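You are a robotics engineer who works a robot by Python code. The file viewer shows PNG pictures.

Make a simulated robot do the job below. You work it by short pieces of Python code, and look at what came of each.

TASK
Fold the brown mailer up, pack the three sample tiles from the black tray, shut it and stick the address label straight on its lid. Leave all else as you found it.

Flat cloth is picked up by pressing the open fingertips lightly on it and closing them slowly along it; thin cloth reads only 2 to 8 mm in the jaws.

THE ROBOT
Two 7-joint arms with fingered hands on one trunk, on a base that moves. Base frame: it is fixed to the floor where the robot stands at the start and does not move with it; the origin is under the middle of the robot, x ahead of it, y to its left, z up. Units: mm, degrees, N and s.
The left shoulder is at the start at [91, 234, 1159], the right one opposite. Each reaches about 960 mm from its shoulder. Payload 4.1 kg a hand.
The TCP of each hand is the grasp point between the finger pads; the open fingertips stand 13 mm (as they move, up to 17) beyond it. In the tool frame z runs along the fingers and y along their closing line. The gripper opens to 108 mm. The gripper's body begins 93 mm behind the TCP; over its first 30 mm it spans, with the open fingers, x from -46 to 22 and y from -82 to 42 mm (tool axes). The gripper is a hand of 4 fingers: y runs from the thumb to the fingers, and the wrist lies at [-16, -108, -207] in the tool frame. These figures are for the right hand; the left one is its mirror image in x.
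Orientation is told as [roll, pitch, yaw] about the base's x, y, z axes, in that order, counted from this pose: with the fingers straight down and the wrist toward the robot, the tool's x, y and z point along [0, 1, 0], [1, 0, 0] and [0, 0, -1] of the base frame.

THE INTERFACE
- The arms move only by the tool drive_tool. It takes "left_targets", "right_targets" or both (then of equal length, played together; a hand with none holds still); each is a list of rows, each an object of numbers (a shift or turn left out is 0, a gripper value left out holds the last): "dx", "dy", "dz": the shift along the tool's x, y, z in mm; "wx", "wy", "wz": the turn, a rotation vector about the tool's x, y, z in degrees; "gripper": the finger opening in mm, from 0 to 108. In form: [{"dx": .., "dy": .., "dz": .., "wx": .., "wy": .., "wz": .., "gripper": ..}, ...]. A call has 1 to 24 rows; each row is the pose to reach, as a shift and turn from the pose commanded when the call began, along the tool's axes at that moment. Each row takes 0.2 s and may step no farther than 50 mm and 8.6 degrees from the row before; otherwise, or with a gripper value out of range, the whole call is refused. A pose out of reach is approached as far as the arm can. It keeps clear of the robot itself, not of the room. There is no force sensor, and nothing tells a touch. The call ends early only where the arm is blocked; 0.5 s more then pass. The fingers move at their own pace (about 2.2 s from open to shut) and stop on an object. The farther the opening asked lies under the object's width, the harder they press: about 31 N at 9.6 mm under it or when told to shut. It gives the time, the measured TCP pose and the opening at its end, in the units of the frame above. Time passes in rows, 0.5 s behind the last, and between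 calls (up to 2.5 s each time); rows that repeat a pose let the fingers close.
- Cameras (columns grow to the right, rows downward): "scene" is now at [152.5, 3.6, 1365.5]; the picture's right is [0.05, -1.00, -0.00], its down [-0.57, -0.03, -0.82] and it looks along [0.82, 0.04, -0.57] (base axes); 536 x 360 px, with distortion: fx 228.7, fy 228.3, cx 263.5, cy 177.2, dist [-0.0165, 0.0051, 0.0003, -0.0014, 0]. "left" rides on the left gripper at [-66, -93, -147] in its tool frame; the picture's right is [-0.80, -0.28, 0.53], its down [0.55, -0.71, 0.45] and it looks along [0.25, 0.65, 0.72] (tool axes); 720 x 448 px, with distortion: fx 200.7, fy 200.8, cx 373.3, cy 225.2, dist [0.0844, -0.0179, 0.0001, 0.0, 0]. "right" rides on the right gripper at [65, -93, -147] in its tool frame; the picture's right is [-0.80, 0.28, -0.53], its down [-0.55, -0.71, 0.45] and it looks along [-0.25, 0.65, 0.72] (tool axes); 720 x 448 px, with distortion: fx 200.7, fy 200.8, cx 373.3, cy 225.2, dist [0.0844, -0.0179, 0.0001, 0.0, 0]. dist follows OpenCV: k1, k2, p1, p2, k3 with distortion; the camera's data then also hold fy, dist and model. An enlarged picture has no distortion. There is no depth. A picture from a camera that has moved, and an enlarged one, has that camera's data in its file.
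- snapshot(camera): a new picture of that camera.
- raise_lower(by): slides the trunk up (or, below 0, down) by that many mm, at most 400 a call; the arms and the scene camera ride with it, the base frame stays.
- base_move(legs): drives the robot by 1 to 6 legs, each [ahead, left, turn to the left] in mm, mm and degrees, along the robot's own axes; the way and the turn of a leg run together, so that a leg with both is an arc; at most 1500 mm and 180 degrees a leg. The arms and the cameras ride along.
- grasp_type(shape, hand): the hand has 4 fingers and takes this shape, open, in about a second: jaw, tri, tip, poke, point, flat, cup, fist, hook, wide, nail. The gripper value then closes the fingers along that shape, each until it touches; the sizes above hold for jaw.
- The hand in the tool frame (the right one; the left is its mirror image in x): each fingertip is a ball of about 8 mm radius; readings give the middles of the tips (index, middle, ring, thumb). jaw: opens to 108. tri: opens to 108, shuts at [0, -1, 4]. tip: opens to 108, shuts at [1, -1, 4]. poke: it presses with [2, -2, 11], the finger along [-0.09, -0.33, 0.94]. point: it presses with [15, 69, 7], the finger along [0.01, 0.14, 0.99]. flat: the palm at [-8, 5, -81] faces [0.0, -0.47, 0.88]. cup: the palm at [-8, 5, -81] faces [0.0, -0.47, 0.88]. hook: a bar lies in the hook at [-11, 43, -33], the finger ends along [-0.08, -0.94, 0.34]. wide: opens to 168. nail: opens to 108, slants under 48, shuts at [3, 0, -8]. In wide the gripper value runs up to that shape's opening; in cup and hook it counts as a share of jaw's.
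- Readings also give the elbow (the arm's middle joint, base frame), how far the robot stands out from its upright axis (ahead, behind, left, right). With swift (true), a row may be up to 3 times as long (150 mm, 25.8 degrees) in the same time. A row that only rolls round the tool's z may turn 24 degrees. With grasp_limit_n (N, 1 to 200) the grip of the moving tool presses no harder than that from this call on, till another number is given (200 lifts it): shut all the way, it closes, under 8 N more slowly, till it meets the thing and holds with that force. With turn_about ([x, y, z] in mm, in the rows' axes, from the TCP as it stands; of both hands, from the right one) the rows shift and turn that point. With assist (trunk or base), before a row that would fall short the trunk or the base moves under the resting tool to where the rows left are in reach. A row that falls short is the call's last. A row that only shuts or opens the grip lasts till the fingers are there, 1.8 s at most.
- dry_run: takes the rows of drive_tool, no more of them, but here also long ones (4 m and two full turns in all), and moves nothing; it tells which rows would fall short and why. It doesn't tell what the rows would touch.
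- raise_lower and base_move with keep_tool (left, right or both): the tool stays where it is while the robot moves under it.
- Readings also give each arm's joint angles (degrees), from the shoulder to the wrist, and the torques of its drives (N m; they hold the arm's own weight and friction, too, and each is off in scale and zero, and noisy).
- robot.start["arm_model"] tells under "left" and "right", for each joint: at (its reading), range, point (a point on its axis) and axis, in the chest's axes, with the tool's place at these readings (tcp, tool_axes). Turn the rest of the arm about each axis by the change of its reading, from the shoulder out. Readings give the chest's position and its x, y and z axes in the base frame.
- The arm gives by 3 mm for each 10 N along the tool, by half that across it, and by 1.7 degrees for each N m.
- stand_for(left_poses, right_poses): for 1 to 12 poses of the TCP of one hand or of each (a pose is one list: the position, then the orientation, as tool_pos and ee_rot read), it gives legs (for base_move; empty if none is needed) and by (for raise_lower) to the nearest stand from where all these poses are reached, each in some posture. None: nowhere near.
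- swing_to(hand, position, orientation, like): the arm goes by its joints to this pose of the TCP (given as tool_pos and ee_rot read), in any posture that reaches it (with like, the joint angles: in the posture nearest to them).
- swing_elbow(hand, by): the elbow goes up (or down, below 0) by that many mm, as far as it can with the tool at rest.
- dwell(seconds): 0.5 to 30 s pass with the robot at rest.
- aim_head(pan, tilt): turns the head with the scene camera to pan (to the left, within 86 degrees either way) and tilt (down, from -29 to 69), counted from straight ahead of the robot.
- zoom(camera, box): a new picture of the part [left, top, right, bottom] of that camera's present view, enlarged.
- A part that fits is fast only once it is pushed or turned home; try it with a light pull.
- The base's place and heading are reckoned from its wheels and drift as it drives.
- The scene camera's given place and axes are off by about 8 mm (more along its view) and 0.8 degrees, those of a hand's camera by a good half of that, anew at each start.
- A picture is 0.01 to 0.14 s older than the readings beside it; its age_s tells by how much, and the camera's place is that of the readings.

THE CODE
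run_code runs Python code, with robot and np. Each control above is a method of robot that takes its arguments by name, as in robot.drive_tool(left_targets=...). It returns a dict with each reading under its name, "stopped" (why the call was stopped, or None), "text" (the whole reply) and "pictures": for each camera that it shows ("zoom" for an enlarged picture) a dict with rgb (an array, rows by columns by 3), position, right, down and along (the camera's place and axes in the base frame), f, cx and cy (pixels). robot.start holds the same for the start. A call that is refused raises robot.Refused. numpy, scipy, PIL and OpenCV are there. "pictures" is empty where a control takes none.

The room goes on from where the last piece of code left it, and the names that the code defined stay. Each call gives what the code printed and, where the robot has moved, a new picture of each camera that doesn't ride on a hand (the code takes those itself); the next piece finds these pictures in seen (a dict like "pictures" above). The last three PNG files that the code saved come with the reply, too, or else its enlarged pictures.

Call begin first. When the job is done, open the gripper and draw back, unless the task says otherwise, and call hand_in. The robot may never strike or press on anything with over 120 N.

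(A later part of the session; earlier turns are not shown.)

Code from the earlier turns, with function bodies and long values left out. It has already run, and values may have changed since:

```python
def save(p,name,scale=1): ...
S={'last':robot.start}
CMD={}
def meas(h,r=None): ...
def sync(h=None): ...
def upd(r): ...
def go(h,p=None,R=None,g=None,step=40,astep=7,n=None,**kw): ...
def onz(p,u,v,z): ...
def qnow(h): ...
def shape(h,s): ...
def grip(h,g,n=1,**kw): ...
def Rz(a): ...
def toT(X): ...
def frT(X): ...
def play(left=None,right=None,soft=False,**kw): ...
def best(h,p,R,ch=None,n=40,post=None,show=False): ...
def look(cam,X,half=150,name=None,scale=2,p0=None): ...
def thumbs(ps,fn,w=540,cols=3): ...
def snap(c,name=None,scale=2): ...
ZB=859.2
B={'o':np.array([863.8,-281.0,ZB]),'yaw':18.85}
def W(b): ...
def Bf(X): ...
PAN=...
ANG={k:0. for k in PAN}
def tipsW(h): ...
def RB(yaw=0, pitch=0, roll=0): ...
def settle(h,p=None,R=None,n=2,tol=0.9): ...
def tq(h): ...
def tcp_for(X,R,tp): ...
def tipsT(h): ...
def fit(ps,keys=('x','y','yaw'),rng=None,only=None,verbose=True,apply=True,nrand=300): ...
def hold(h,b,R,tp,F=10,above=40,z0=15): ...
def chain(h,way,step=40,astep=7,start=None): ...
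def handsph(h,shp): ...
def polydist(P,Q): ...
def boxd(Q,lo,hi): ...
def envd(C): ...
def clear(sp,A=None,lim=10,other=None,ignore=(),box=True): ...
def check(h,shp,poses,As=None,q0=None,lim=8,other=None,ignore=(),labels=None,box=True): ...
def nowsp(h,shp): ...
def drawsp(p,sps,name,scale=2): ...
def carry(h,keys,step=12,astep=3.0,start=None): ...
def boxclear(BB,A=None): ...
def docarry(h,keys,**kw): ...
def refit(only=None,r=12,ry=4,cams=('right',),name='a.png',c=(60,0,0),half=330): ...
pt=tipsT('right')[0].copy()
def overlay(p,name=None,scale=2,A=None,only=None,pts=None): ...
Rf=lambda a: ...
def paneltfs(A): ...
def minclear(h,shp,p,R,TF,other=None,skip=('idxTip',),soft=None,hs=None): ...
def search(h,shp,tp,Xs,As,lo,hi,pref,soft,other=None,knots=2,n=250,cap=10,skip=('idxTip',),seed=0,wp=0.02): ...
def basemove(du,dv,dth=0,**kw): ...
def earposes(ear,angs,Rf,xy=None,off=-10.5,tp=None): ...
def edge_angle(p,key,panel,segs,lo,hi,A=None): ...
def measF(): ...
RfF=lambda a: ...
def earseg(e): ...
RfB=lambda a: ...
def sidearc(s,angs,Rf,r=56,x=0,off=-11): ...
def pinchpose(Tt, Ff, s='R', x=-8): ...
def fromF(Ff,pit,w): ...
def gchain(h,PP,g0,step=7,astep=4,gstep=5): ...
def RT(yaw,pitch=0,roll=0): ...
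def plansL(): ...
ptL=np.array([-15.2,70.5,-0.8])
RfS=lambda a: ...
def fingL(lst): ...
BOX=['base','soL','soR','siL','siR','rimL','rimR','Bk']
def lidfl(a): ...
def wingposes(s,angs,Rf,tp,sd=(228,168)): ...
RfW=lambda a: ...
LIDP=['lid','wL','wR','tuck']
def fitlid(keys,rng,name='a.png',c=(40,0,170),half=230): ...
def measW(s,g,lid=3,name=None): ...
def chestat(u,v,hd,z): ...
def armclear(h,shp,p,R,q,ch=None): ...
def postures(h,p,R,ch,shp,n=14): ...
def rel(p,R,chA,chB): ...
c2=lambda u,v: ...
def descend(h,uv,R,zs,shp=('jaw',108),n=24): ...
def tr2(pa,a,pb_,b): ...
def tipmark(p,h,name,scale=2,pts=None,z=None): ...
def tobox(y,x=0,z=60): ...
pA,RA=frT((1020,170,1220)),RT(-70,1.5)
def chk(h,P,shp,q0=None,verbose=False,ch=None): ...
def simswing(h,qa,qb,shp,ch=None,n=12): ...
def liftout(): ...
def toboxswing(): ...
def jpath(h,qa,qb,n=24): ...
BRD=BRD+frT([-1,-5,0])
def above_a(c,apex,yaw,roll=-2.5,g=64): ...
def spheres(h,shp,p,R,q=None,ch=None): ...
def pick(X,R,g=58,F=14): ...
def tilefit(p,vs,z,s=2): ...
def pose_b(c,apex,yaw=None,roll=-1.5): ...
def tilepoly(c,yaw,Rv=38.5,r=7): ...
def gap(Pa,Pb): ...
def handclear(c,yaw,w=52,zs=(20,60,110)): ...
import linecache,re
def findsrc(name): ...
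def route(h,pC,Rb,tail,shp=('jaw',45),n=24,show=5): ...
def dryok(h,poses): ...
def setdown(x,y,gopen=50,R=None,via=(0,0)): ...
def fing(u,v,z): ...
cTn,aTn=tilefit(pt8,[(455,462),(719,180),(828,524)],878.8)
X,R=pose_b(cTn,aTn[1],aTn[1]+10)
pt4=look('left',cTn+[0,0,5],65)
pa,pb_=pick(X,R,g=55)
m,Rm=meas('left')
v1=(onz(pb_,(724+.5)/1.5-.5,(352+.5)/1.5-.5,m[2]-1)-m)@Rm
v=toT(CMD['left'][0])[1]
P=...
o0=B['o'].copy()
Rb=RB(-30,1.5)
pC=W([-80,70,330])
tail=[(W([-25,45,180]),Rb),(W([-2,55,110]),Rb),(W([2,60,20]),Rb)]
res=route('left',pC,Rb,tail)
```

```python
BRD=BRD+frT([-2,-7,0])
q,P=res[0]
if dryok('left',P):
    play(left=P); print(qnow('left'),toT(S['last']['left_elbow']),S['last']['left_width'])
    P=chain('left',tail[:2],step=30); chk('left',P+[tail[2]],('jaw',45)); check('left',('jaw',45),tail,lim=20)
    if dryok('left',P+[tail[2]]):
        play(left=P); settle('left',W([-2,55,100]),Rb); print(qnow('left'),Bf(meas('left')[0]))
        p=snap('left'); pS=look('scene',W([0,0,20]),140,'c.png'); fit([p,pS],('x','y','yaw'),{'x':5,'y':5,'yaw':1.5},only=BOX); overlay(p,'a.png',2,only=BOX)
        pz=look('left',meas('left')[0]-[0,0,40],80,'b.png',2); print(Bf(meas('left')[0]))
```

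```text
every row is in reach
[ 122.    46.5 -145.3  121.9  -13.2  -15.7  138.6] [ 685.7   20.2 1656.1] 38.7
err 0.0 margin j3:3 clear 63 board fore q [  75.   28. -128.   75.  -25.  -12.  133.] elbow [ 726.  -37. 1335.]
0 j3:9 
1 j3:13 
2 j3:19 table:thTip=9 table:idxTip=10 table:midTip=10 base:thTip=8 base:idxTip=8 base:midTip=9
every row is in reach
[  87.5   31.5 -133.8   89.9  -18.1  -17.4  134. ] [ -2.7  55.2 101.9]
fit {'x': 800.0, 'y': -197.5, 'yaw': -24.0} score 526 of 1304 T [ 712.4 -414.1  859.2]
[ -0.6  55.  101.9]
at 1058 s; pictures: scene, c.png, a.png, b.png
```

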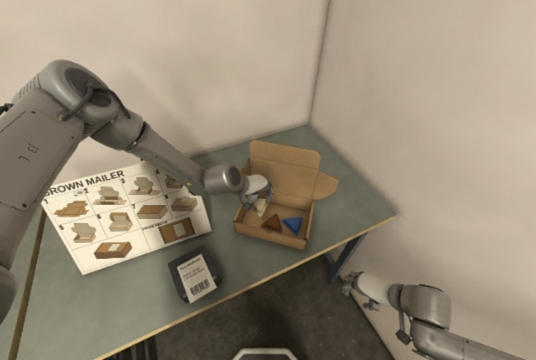

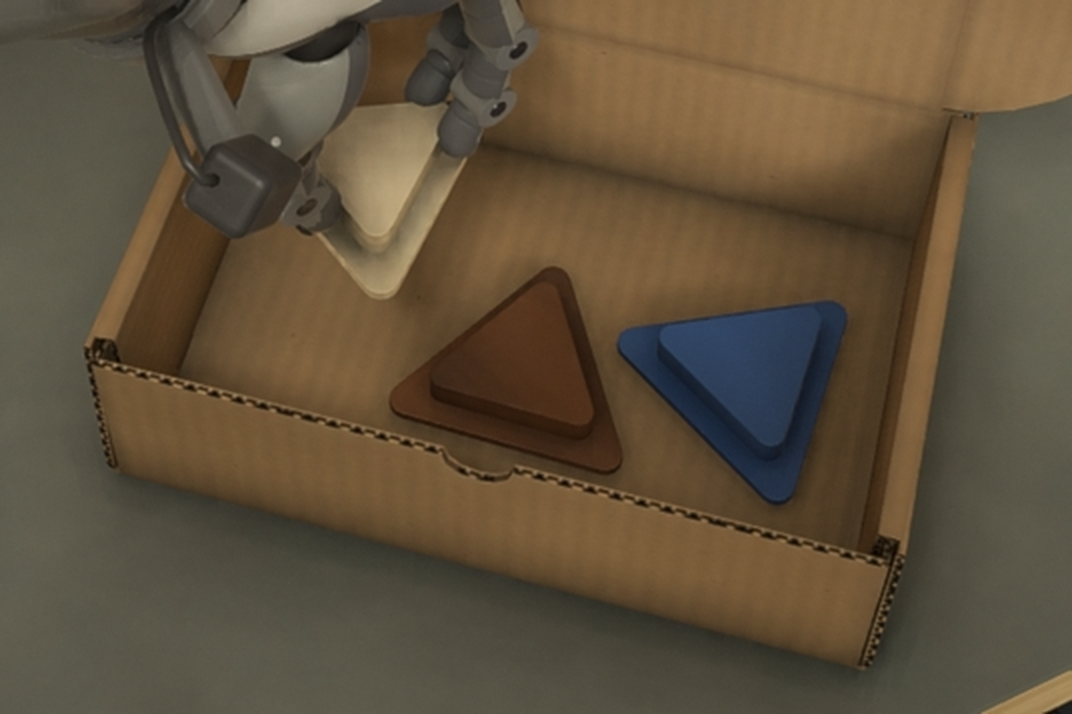

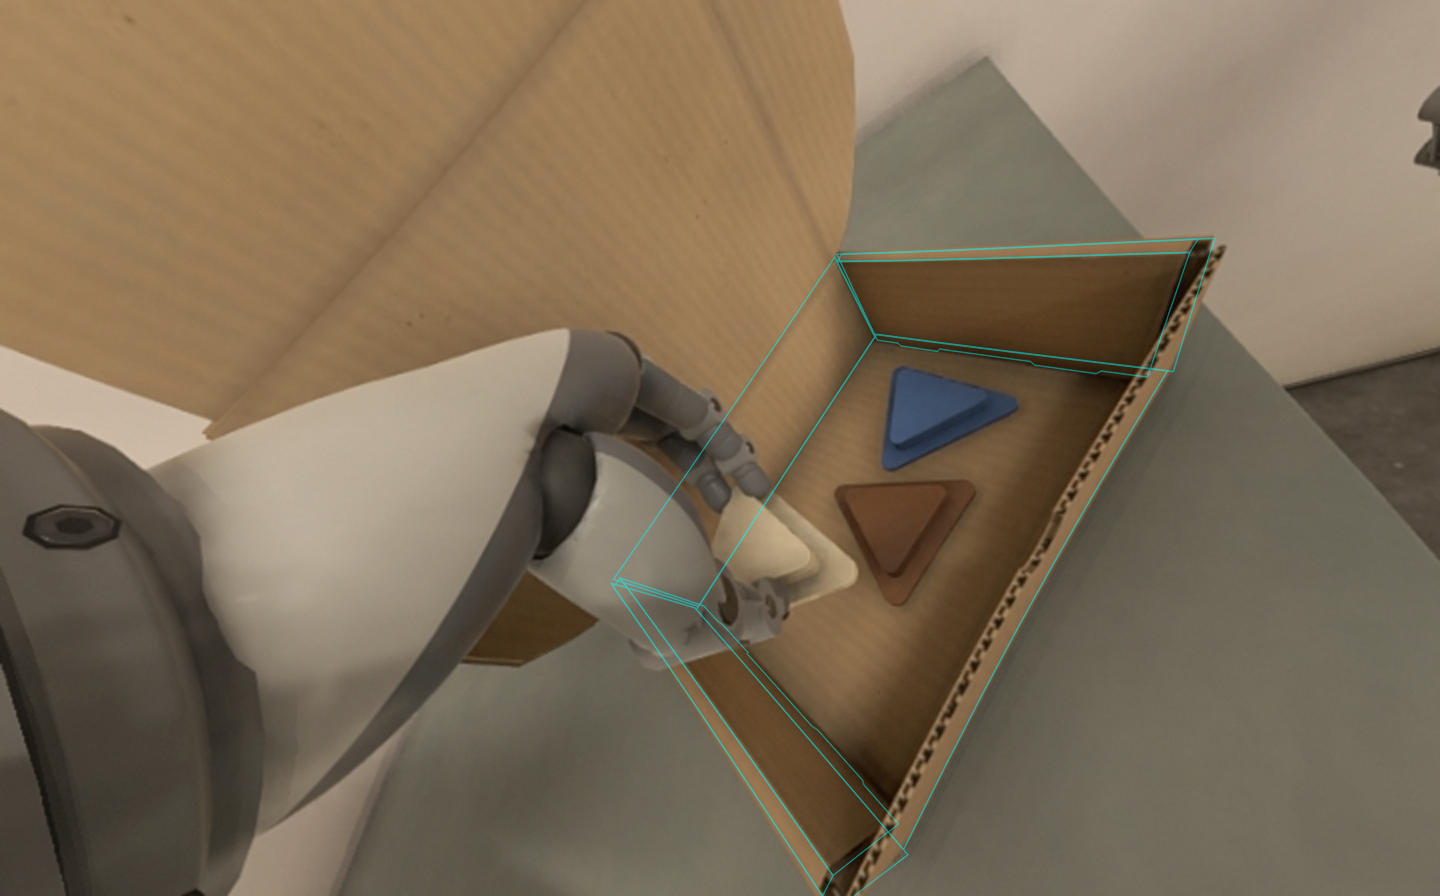

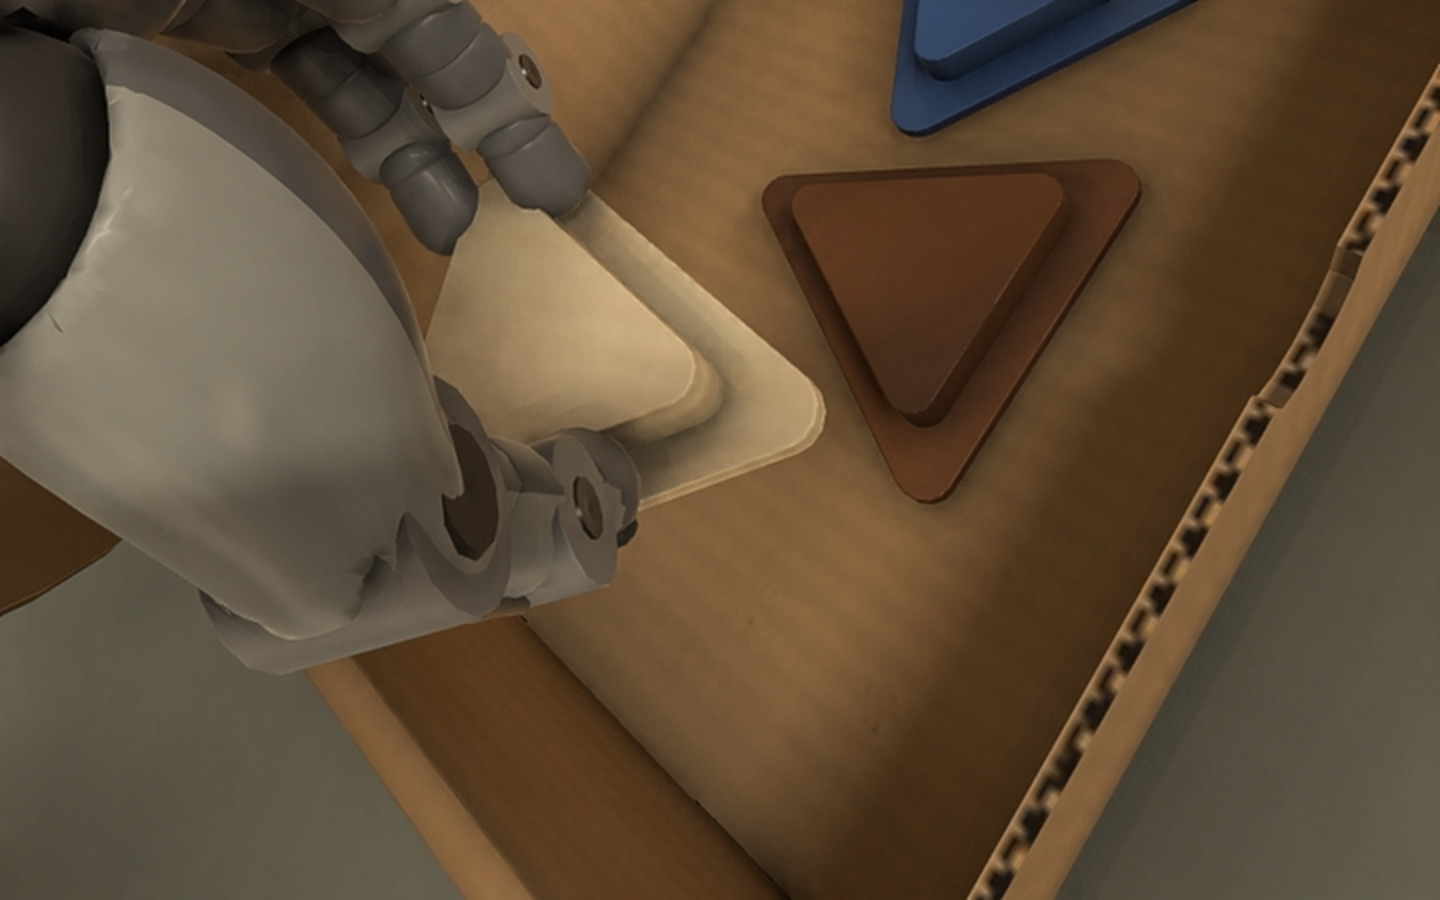

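```python
V=np.array([Bf(onz(pz,*c2(*v),ZB+17)) for v in [(795,192),(1057,180),(915,414)]]); cb=V.mean(0); print(cb,np.degrees(np.arctan2(V[:,1]-cb[1],V[:,0]-cb[0])))
TBROWN=tilepoly(cb[:2],0); out=[]
for hy in (-30,-35,-40):
  for x in range(-6,17,2):
    for y in range(52,68,2):
        Rh=Rz(hy)[:2,:2]; c=np.array([x,y])+Rh@np.array([-1.2,2.3]); T=tilepoly(c,hy-10)
        g=gap(T,TBROWN); wl=116-T[:,1].max(); hc=handclear(np.array([x,y])-2.5*Rh[:,0],hy,50)
        out.append((round(min(g+1,wl,hc),1),hy,x,y,round(g,1),round(wl,1),round(hc,1)))
out.sort(reverse=True); print(*[tuple(float(x) for x in o) for o in out[:5]],sep='\n')
_,hy,x,y=out[0][:4]; Rb=RB(hy,1.5); chk('left',chain('left',[(W([x,y,20]),Rb)],step=20),('jaw',45))
setdown(x,y,50,Rb,via=(-2,-6))
pS=look('scene',W([0,0,20]),130,'c.png')
```

```text
[-13.4   2.9  17. ] [  -1.8 -121.   119.7]
(8.4, -40.0, 8.0, 62.0, 7.5, 8.4, 9.6)
(8.0, -40.0, 10.0, 62.0, 8.2, 8.4, 8.0)
(7.9, -40.0, 6.0, 62.0, 6.9, 8.4, 11.2)
(7.7, -40.0, 12.0, 60.0, 7.0, 10.4, 7.7)
(7.4, -40.0, 10.0, 60.0, 6.4, 10.4, 9.2)
err 0.0 margin j3:15 clear 43 board fore q [  69.   30. -118.   69.  -31.   -1.  123.] elbow [ 723.  -12. 1309.]
[ 7.8 62.5 23.1] [-2.   0.4  2.3]
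[ 7.  63.7 22.2] [-1.9  0.4  1.2]
[ 6.9 65.1 22.5] [-2.5  0.4  1.5]
[ 8.9 64.6 20.7] [-1.9  1.2  1.8]
[ 8.8 64.9 20.9] [-1.5  1.   1.2]
[ 6.4 63.9 19. ] [-2.4  0.3 -1.7]
[ 6.4 64.  18.9] [-0.5 -0.3 -5. ]
press left [ 6.4 64.  18.9] cmd [ 8.  62.  15.6] f [-0.5 -0.3 -5. ] tips z [15.7 15.8 89.3 15.4]
50.0
at 1071 s; pictures: scene, c.png
```

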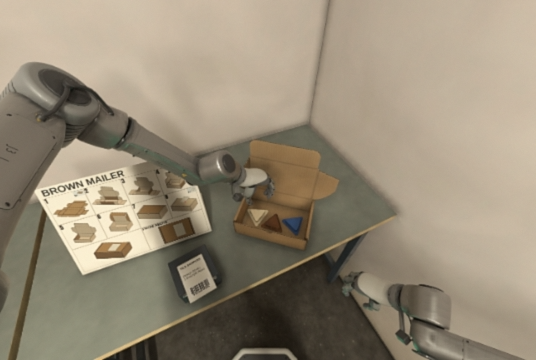

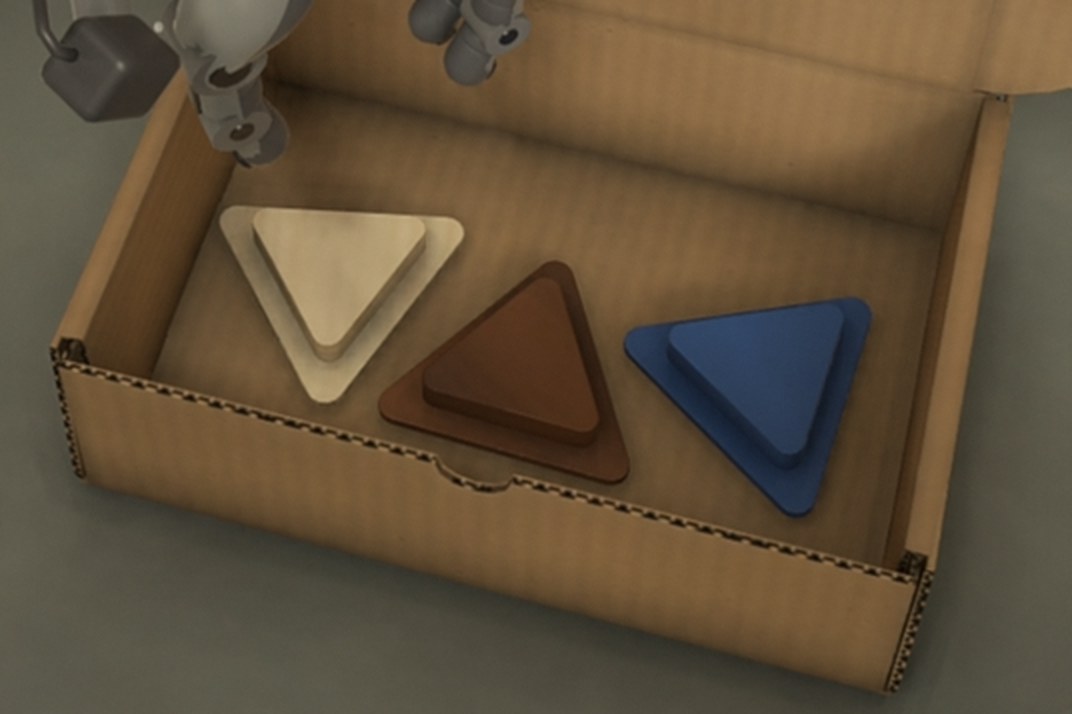

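```python
P=chain('left',[(W([-25,45,180]),Rb),(W([-150,60,200]),RB(-15,1.5))],step=35); chk('left',P,('jaw',50)); play(left=P,grasp_limit_n=200); print(qnow('left'))
for nm in ('wingposes','pinchpose','arcposes','onpanel','ppt','ptf','minclear','edge_angle','fitlid','measW','boxclear'):
    s=findsrc(nm); print(s[-1][0],s[-1][1] if s else nm)
print(ANG); 
for k in ('F','Bk','lid','tuck','wL','wR'): print(k,PAN[k])
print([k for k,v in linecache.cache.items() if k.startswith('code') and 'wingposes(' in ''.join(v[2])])
```

```text
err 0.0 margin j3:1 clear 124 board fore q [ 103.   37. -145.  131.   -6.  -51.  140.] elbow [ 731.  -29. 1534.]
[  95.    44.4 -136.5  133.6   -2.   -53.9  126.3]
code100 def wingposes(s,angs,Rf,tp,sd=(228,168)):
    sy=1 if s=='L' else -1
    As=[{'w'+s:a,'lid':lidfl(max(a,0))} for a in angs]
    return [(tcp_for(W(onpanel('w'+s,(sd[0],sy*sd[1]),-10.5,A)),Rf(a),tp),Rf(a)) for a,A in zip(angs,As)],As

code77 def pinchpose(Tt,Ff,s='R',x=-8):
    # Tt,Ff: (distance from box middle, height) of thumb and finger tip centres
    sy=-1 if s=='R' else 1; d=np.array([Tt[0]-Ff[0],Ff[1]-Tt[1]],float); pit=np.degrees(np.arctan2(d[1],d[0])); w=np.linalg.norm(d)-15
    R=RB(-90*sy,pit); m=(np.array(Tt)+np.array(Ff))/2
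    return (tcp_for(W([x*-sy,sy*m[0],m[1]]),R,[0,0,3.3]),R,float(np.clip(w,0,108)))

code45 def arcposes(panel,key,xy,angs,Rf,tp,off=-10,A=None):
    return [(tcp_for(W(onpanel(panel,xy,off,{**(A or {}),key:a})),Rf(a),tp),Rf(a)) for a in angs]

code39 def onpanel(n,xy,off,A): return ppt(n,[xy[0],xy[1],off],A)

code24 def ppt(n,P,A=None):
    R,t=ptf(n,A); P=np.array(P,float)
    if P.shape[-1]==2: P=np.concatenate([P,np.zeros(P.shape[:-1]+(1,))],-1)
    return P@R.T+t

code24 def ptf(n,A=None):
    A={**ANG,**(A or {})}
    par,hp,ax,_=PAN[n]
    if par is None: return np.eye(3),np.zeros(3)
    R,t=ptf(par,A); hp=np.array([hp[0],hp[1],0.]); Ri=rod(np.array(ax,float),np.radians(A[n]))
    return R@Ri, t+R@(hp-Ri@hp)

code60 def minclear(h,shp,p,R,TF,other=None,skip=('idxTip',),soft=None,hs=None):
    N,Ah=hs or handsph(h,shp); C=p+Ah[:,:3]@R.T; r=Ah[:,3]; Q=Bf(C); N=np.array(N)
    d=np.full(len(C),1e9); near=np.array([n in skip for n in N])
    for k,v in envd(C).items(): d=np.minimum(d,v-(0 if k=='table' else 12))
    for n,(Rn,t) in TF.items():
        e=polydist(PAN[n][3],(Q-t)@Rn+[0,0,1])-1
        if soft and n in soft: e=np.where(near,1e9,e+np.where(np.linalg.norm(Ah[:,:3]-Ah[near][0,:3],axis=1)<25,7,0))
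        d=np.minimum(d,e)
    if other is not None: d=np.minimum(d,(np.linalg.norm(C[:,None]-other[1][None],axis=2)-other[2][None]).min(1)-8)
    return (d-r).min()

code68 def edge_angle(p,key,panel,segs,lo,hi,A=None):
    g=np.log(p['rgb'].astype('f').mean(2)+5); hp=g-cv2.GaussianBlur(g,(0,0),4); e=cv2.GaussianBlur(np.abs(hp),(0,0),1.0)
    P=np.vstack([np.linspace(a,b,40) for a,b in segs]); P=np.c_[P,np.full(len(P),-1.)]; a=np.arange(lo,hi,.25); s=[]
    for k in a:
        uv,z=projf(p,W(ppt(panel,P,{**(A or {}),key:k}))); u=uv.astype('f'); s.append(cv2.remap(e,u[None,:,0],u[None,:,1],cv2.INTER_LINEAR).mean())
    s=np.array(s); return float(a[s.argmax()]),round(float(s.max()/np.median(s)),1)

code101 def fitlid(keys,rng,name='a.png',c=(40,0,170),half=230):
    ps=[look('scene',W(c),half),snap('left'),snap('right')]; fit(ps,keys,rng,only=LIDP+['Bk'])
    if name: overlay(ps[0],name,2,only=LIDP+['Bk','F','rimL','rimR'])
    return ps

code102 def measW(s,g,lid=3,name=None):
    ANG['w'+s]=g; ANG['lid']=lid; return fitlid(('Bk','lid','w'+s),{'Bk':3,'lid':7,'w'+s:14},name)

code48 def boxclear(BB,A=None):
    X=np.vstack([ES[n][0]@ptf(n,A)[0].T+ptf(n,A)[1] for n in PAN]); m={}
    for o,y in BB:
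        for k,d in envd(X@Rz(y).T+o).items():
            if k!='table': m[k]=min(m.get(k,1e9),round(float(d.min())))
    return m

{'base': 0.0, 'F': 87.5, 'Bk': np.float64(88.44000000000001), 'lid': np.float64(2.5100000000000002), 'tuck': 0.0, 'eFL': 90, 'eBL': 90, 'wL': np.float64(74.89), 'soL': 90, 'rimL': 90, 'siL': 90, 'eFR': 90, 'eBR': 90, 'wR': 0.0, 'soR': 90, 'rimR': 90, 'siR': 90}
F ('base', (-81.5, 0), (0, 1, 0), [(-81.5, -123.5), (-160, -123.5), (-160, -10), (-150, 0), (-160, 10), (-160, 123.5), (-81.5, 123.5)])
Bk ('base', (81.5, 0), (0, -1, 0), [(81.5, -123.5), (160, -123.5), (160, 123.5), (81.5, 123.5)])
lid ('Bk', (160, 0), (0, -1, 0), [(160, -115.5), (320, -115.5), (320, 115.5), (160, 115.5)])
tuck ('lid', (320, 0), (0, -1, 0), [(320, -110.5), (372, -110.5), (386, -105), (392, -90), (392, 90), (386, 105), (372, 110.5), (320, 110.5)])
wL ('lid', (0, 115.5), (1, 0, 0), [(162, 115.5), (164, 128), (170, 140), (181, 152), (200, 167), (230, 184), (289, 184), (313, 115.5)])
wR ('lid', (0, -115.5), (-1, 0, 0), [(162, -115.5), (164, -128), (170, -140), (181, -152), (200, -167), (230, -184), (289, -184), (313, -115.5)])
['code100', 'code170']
at 1073 s; pictures: scene
```

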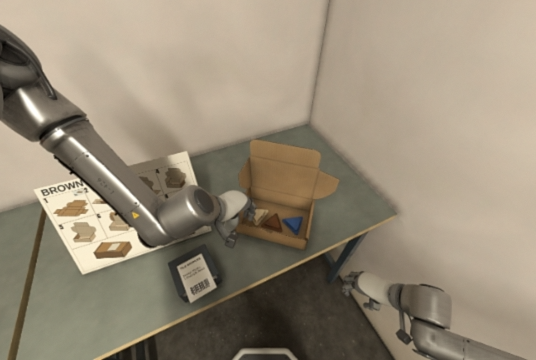

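```python
ALLB=BOX+['lid','wL','wR','tuck']
ps_=refit(only=ALLB,r=5,ry=2,cams=('left',),name='b.png',c=(0,0,100),half=280)
print(pt,ptL,qnow('right'))
an=[-15,0,12,25,40,55,70,85,97,108]
def lidfl(a): return float(np.interp(a,[0,25,60,90,130],[2,12,8,2,-6]))
for sd in [(235,168),(262,168)]:
  for yw0,yw1,pit in [(60,75,30),(50,70,35),(70,80,25),(60,75,40),(45,70,25)]:
    RfW=lambda a: RB(np.interp(a,[0,108],[yw0,yw1]),pit,0)
    aW,As=wingposes('R',an,RfW,pt,sd)
    c=[minclear('right','point',p_,R_,paneltfs(A),soft=('wR',)) for (p_,R_),A in zip(aW,As)]
    q=best('right',*aW[0],post='A',n=12)
    print(sd,yw0,yw1,pit,np.round(c),end=' ')
    if q is not None: chk('right',aW,'point',q0=q)
    else: print()
```

```text
fit {'x': 801.2, 'y': -198.5, 'yaw': -24.5} score 813 of 2080 T [ 713.3 -415.4  859.2]
[15.1 71.9 -1. ] [-15.2  70.5  -0.8] [ -4.6  62.  -58.4 113.1   8.2 -21.7  28.1]
(235, 168) 60 75 30 [-1. -3. -0.  5. 10. 13. 15. 16. 17. 17.] err 0.0 margin j4:37 clear 93 wallR wrist q [ 10.  41. -20. 103.  88. -43. -50.] elbow [ 134. -637. 1134.]
(235, 168) 50 70 35 [-2. -1. -1.  3.  8. 12. 14. 16. 17. 18.] err 0.1 margin j4:34 clear 135 wallR wrist q [  5.  32. -10. 104.  84. -46. -53.] elbow [ 122. -580. 1092.]
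(235, 168) 70 80 25 [-5. -3.  2.  8. 11. 13. 15. 16. 16. 16.] err 0.0 margin j4:40 clear 59 wallR wrist q [ 17.  47. -26. 102.  92. -45. -50.] elbow [ 154. -671. 1169.]
(235, 168) 60 75 40 [-1. -1.  2.  7. 10. 13. 15. 17. 18. 18.] err 0.0 margin j4:44 clear 90 wallR wrist q [  9.  39. -17.  96. 106. -42. -70.] elbow [ 133. -624. 1123.]
(235, 168) 45 70 25 [-2. -3. -5. -0.  5. 11. 13. 15. 16. 16.] err 0.0 margin j4:28 clear 147 wallR wrist q [  6.  24.  -4. 109.  66. -63. -43.] elbow [ 150. -544. 1071.]
(262, 168) 60 75 30 [-1. -3. -0.  5. 10. 13. 15. 16. 17. 17.] err 0.0 margin j4:33 clear 94 wallR wrist q [ 10.  41. -17. 107.  86. -46. -46.] elbow [ 133. -638. 1135.]
(262, 168) 50 70 35 [-2. -1. -1.  3.  8. 12. 14. 16. 17. 18.] err 0.1 margin j4:30 clear 135 wallR wrist q [  5.  31.  -8. 108.  81. -49. -49.] elbow [ 124. -579. 1091.]
(262, 168) 70 80 25 [-5. -3.  2.  8. 11. 13. 15. 16. 16. 16.] err 0.1 margin j4:36 clear 59 wallR wrist q [ 17.  48. -24. 105.  91. -46. -46.] elbow [ 153. -676. 1174.]
(262, 168) 60 75 40 [-1. -1.  2.  7. 10. 13. 15. 17. 18. 18.] err 0.0 margin j4:39 clear 90 wallR wrist q [ 10.  41. -17. 100. 105. -41. -65.] elbow [ 129. -635. 1132.]
(262, 168) 45 70 25 [-2. -3. -5. -0.  5. 11. 13. 15. 16. 16.] err 0.0 margin j4:24 clear 146 wallR wrist q [  7.  24.  -3. 112.  65. -66. -39.] elbow [ 156. -547. 1073.]
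at 1073 s; pictures: b.png
```

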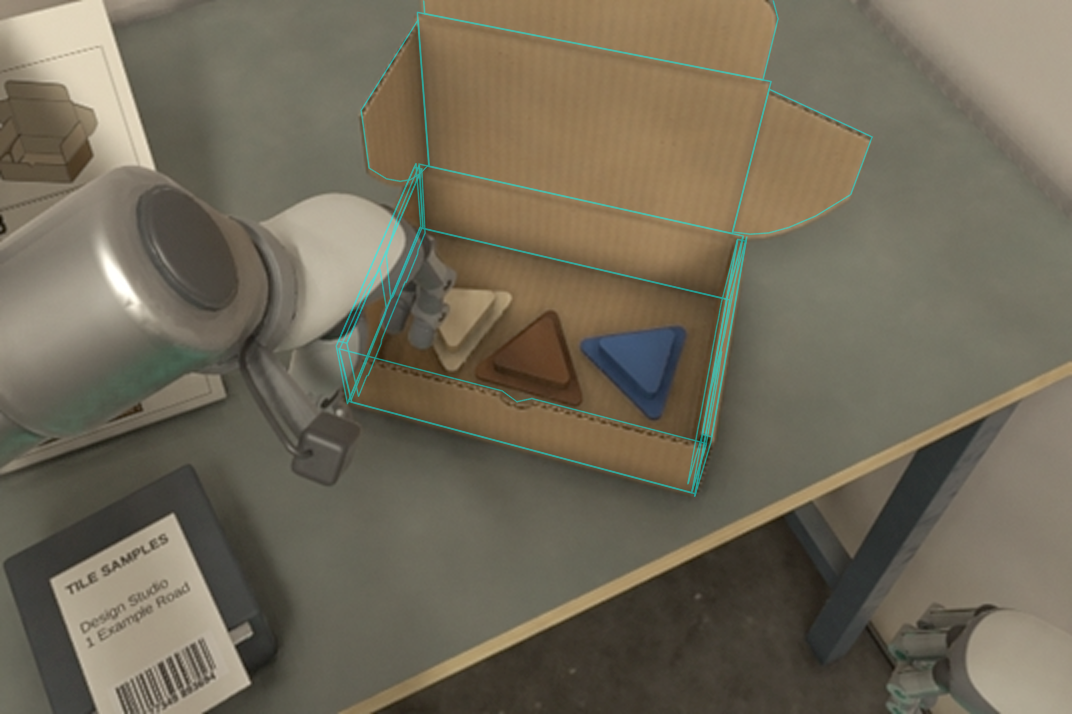

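```python
Rl=RB(-12,1); grip('left',12,2); tpl=tipsT('left')[[0,1,3]].mean(0); print(tipsT('left'))
go('left',W([-25,10,150]),Rl,step=30); print(qnow('left'))
f=hold('left',[-13,3],Rl,tpl,F=14,above=70,z0=27)
spl=nowsp('left',('jaw',12))
shape('right','point'); sync('right')
RfW=lambda a: RB(np.interp(a,[0,108],[64,76]),35,0)
aW,As=wingposes('R',an,RfW,pt,(240,168)); R_=aW[0][1]
way=[(frT((400,-540,930)),RT(20,15)),(tcp_for(W([30,-260,170]),R_,pt),R_),(tcp_for(W([125,-215,160]),R_,pt),R_),aW[0]]
check('right','point',way+aW[1:],[{}]*4+As[1:],other=spl,lim=10); dryok('right',way+aW[1:])
```

```text
[[ -8.3   9.2   2.7]
 [ 10.4   8.4   2.1]
 [ 27.7  -7.3 -63.1]
 [ -2.2  -4.4  -1. ]]
[  88.7   32.4 -124.1  109.2   14.9  -44.4  116.5]
press left [-14.9   1.6  31.1] cmd [-17.3   4.   23.2] f [  2.3  -2.2 -15. ] tips z [27.  27.6 91.1 27.9]
0 j4:22 
1 j4:47 
2 j4:64 wallR:wrist=24
3 j4:58 wR:idx=2
4 j4:55 wR:idx=-8 wR:idxTip=1
5 j4:53 wR:idx=-3 wR:idxTip=1
6 j4:51 wR:idxTip=0 wR:idx=1
7 j4:51 wR:idxTip=0 wR:idx=4
8 j4:51 wR:idxTip=0 wR:idx=6
9 j4:51 wR:idxTip=0 wR:idx=8
10 j4:51 wR:idxTip=-0 wR:idx=10
11 j4:52 wR:idxTip=-0
12 j4:53 wR:idxTip=-0
every row is in reach
at 1084 s; pictures: scene
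```

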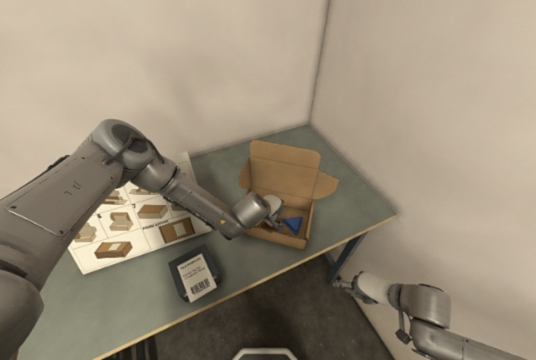

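```python
R1=RB(55,35,0)
way=[(frT((400,-540,930)),RT(15,15)),(tcp_for(W([20,-235,165]),R1,pt),R1),(tcp_for(W([112,-215,160]),R1,pt),R1),(tcp_for(W([118,-185,158]),R_,pt),R_),aW[0]]
check('right','point',way,lim=12,other=spl)
play(right=chain('right',way[:2],step=30)); settle('right'); play(right=chain('right',way[2:],step=15)); print(qnow('right'),toT(S['last']['right_elbow']))
play(right=chain('right',aW[1:6],step=7)); print(Bf(tipsW('right'))[0],Bf(meas('left')[0]))
ANG.update(wR=55,lid=8); ps=fitlid(('Bk','lid','wR'),{'Bk':4,'lid':10,'wR':15}); overlay(ps[1],'b.png',1.7,only=LIDP)
```

```text
0 j4:21 
1 j4:39 
2 j4:53 
3 j4:61 
4 j4:58 wR:idx=2
[ 23.8  59.5 -60.   86.9  13.6  19.4  40.1] [ 151.8 -716.5 1233. ]
[  37.2 -160.2  149.2] [-15.2   2.4  30.7]
fit {'Bk': 91.1, 'lid': 8.0, 'wR': 43.8} score 418 of 1541 T [ 713.3 -415.4  859.2]
at 1095 s; pictures: scene, a.png, b.png
```

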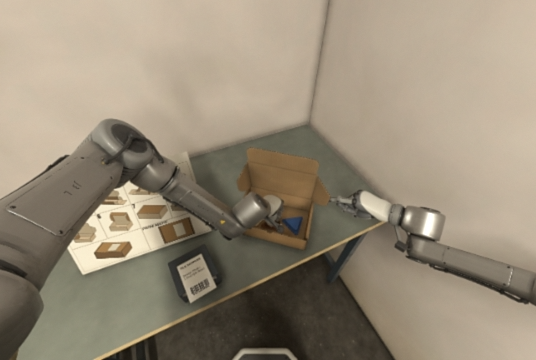

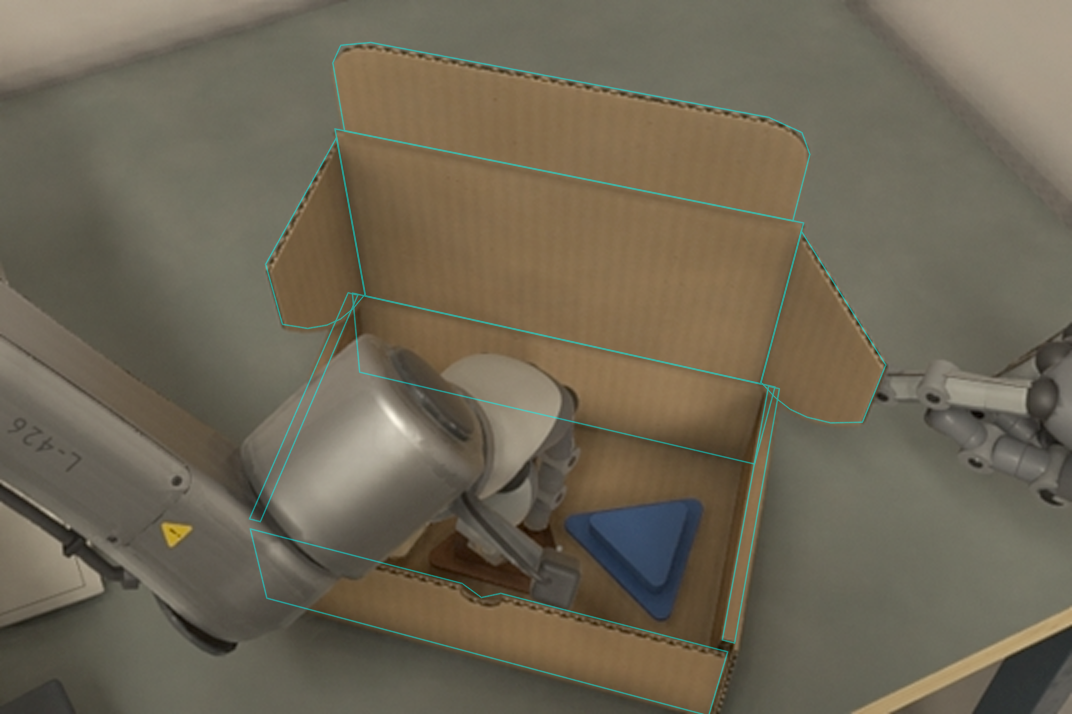

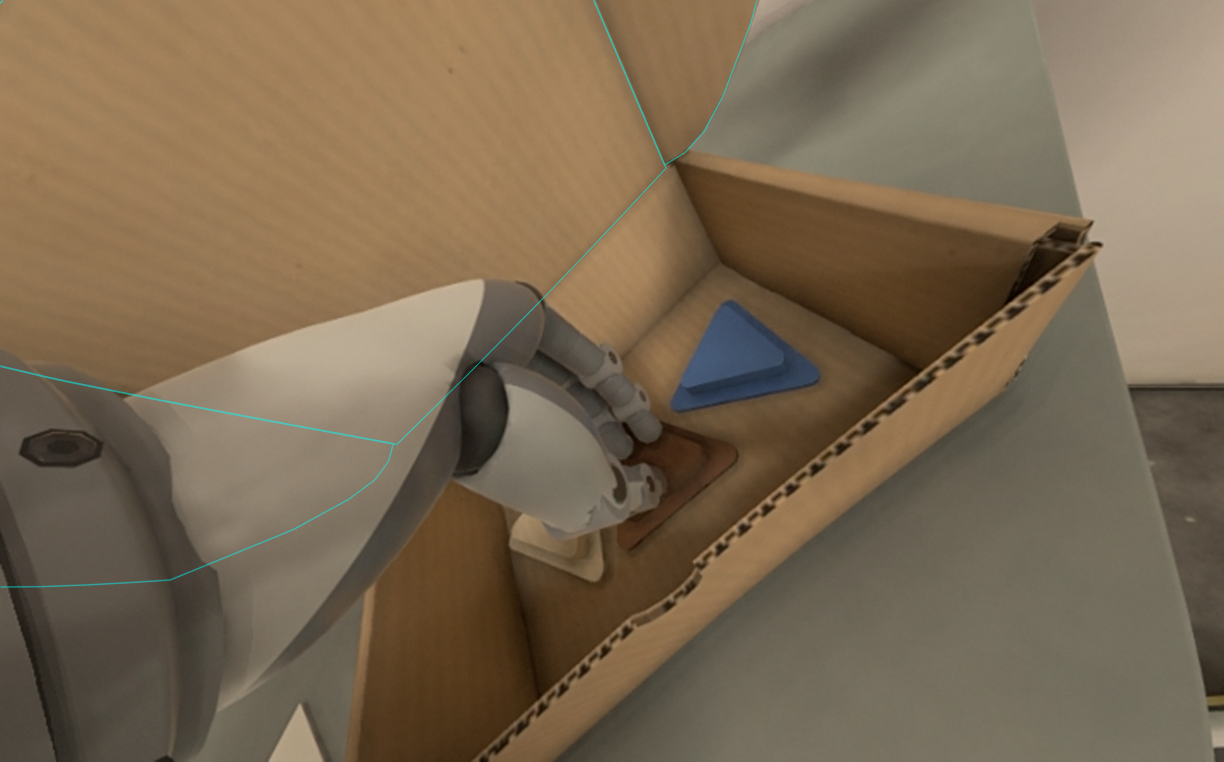

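```python
play(right=chain('right',aW[6:],step=7)); print(Bf(tipsW('right'))[0],Bf(meas('left')[0]))
ANG.update(Bk=89); ps=measW('R',105,0,name='a.png')
```

```text
[  36.  -112.9  157.3] [-15.3   2.5  30.6]
fit {'Bk': 89.8, 'lid': -0.2, 'wR': 101.9} score 431 of 1520 T [ 713.3 -415.4  859.2]
at 1097 s; pictures: scene, a.png
```

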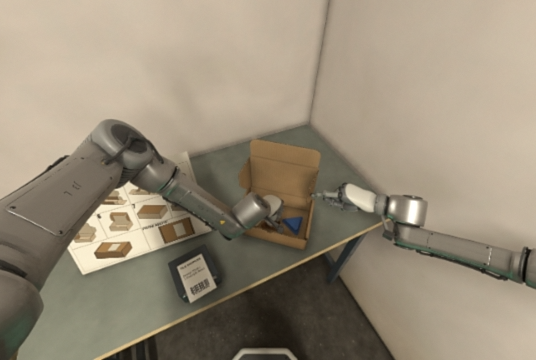

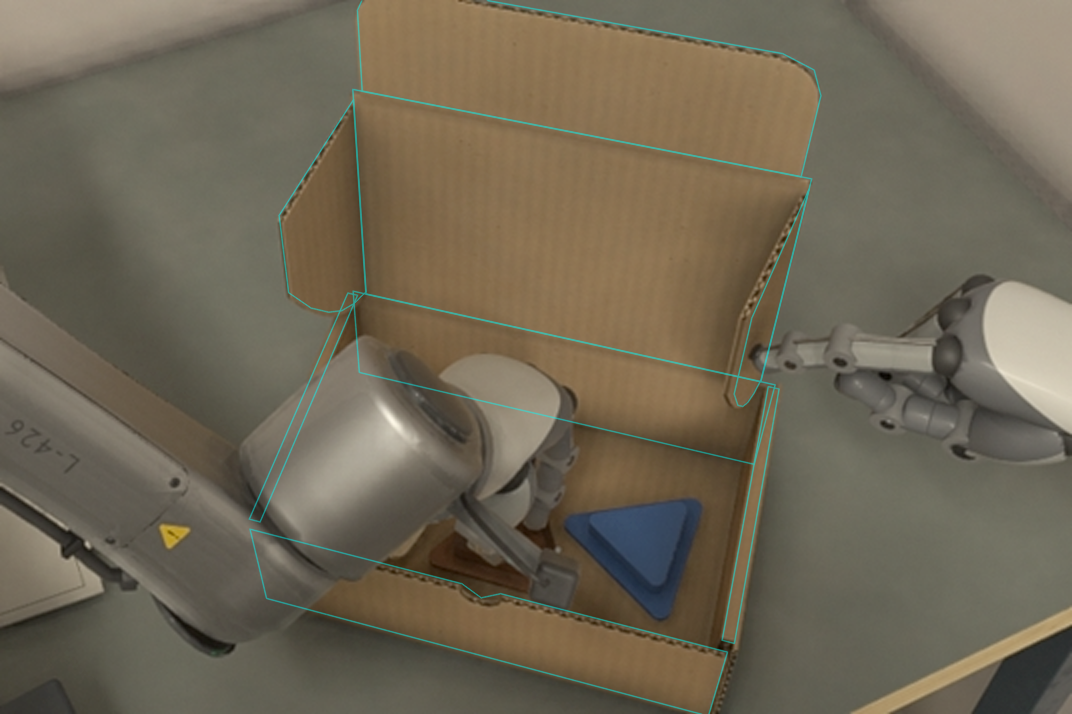

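```python
def T(): return S['last']['time']
def wangle(s,g,lid=2):
    p=look('scene',W([40,(-1 if s=='R' else 1)*115,160]),110); sy=1 if s=='L' else -1
    a=edge_angle(p,'w'+s,'w'+s,[((313,sy*116),(289,sy*184))],g-22,g+22,{'Bk':88.4,'lid':lid}); return a,p
t0=T(); ims=[]
a,p=wangle('R',104,1); print('held',a); ims.append(p)
for hold_s in (0,2,4,8,20):
    if hold_s:
        play(right=chain('right',aW[-2:],step=14)); upd(robot.dwell(seconds=hold_s))
    play(right=chain('right',[aW[-3],aW[-5]],step=14)); a,p=wangle('R',75); print(hold_s,round(T()-t0,1),a); ims.append(p)
thumbs(ims,'a.png',500,3); ps=measW('R',a[0],2,name='b.png')
```

```text
held (104.75, 9.0)
0 1.3 (69.0, 4.5)
2 5.8 (76.75, 4.5)
4 12.4 (79.5, 6.1)
8 22.9 (83.0, 13.0)
20 45.7 (83.5, 15.1)
fit {'Bk': 88.5, 'lid': 1.9, 'wR': 80.5} score 455 of 1535 T [ 713.3 -415.4  859.2]
at 1143 s; pictures: scene, a.png, b.png
```

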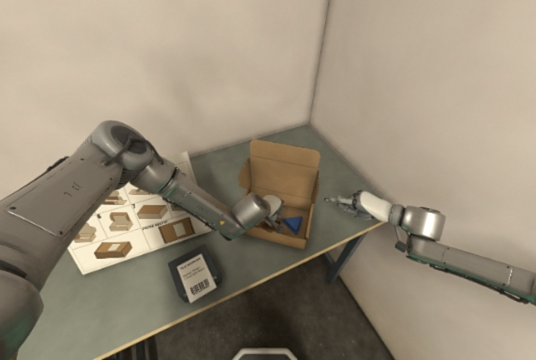

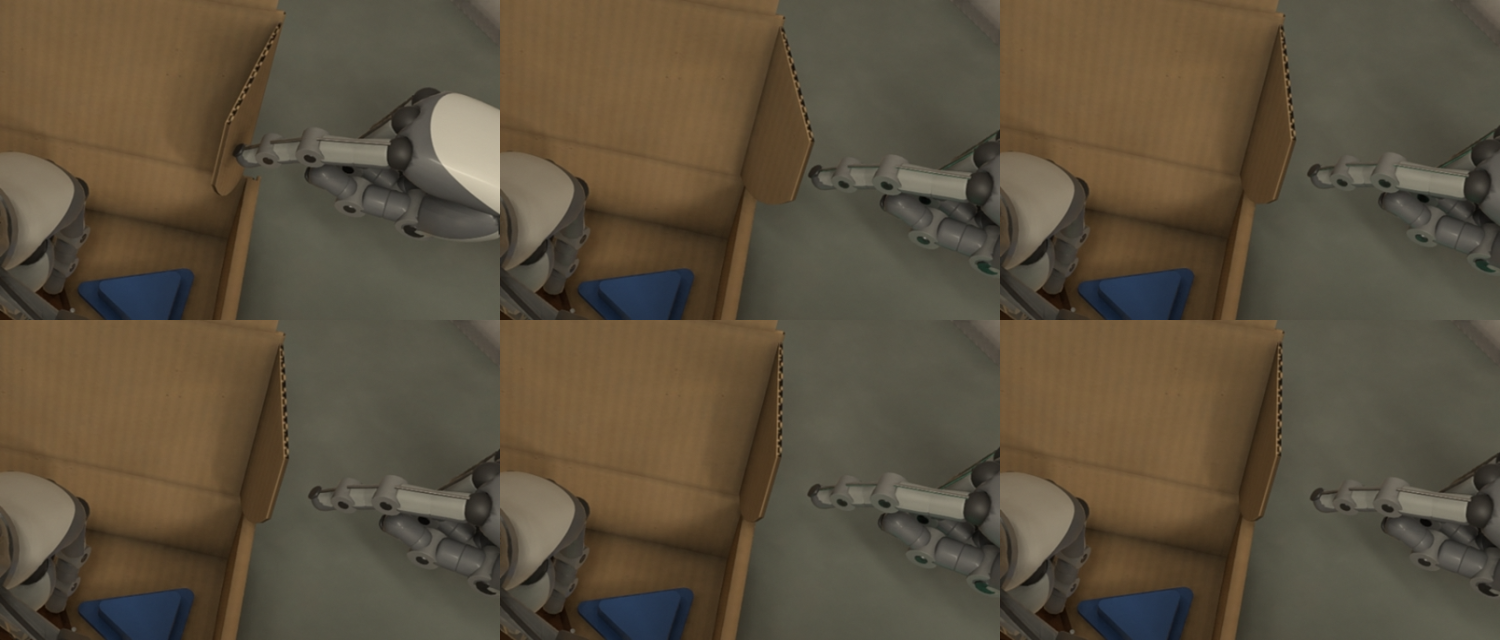

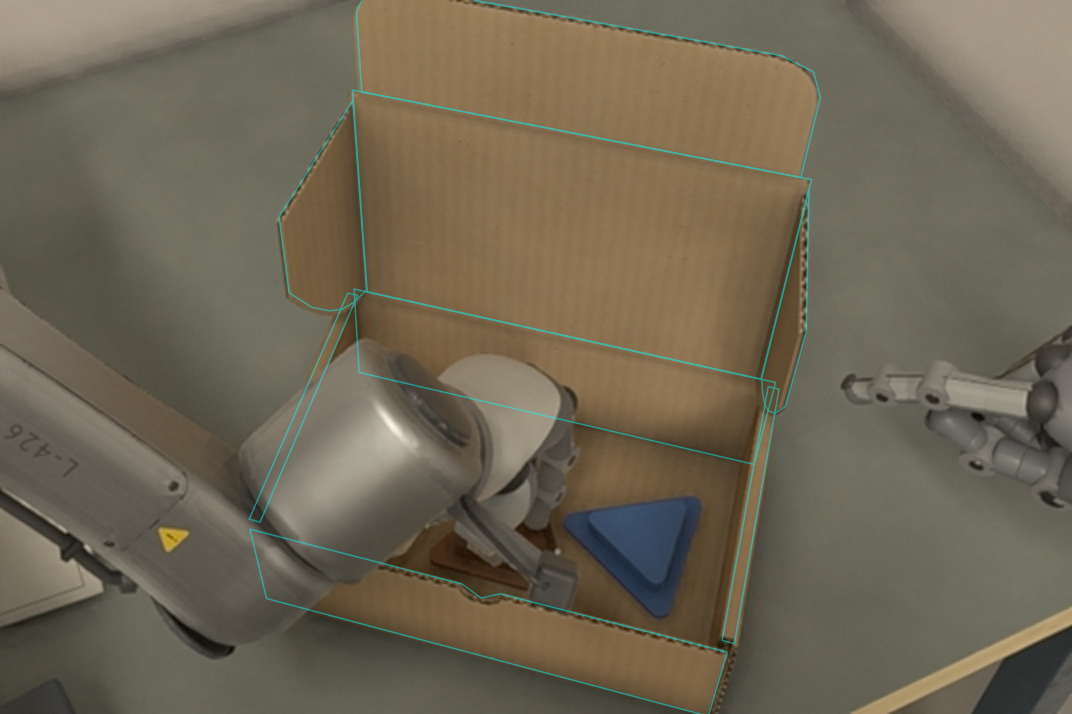

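```python
p1=look('left',W([70,-119,85]),35,'a.png'); p2=look('scene',W([60,-119,90]),60,'b.png'); p3=look('scene',W([60,119,90]),60,'c.png')
```

```text
at 1143 s; pictures: a.png, b.png, c.png
```

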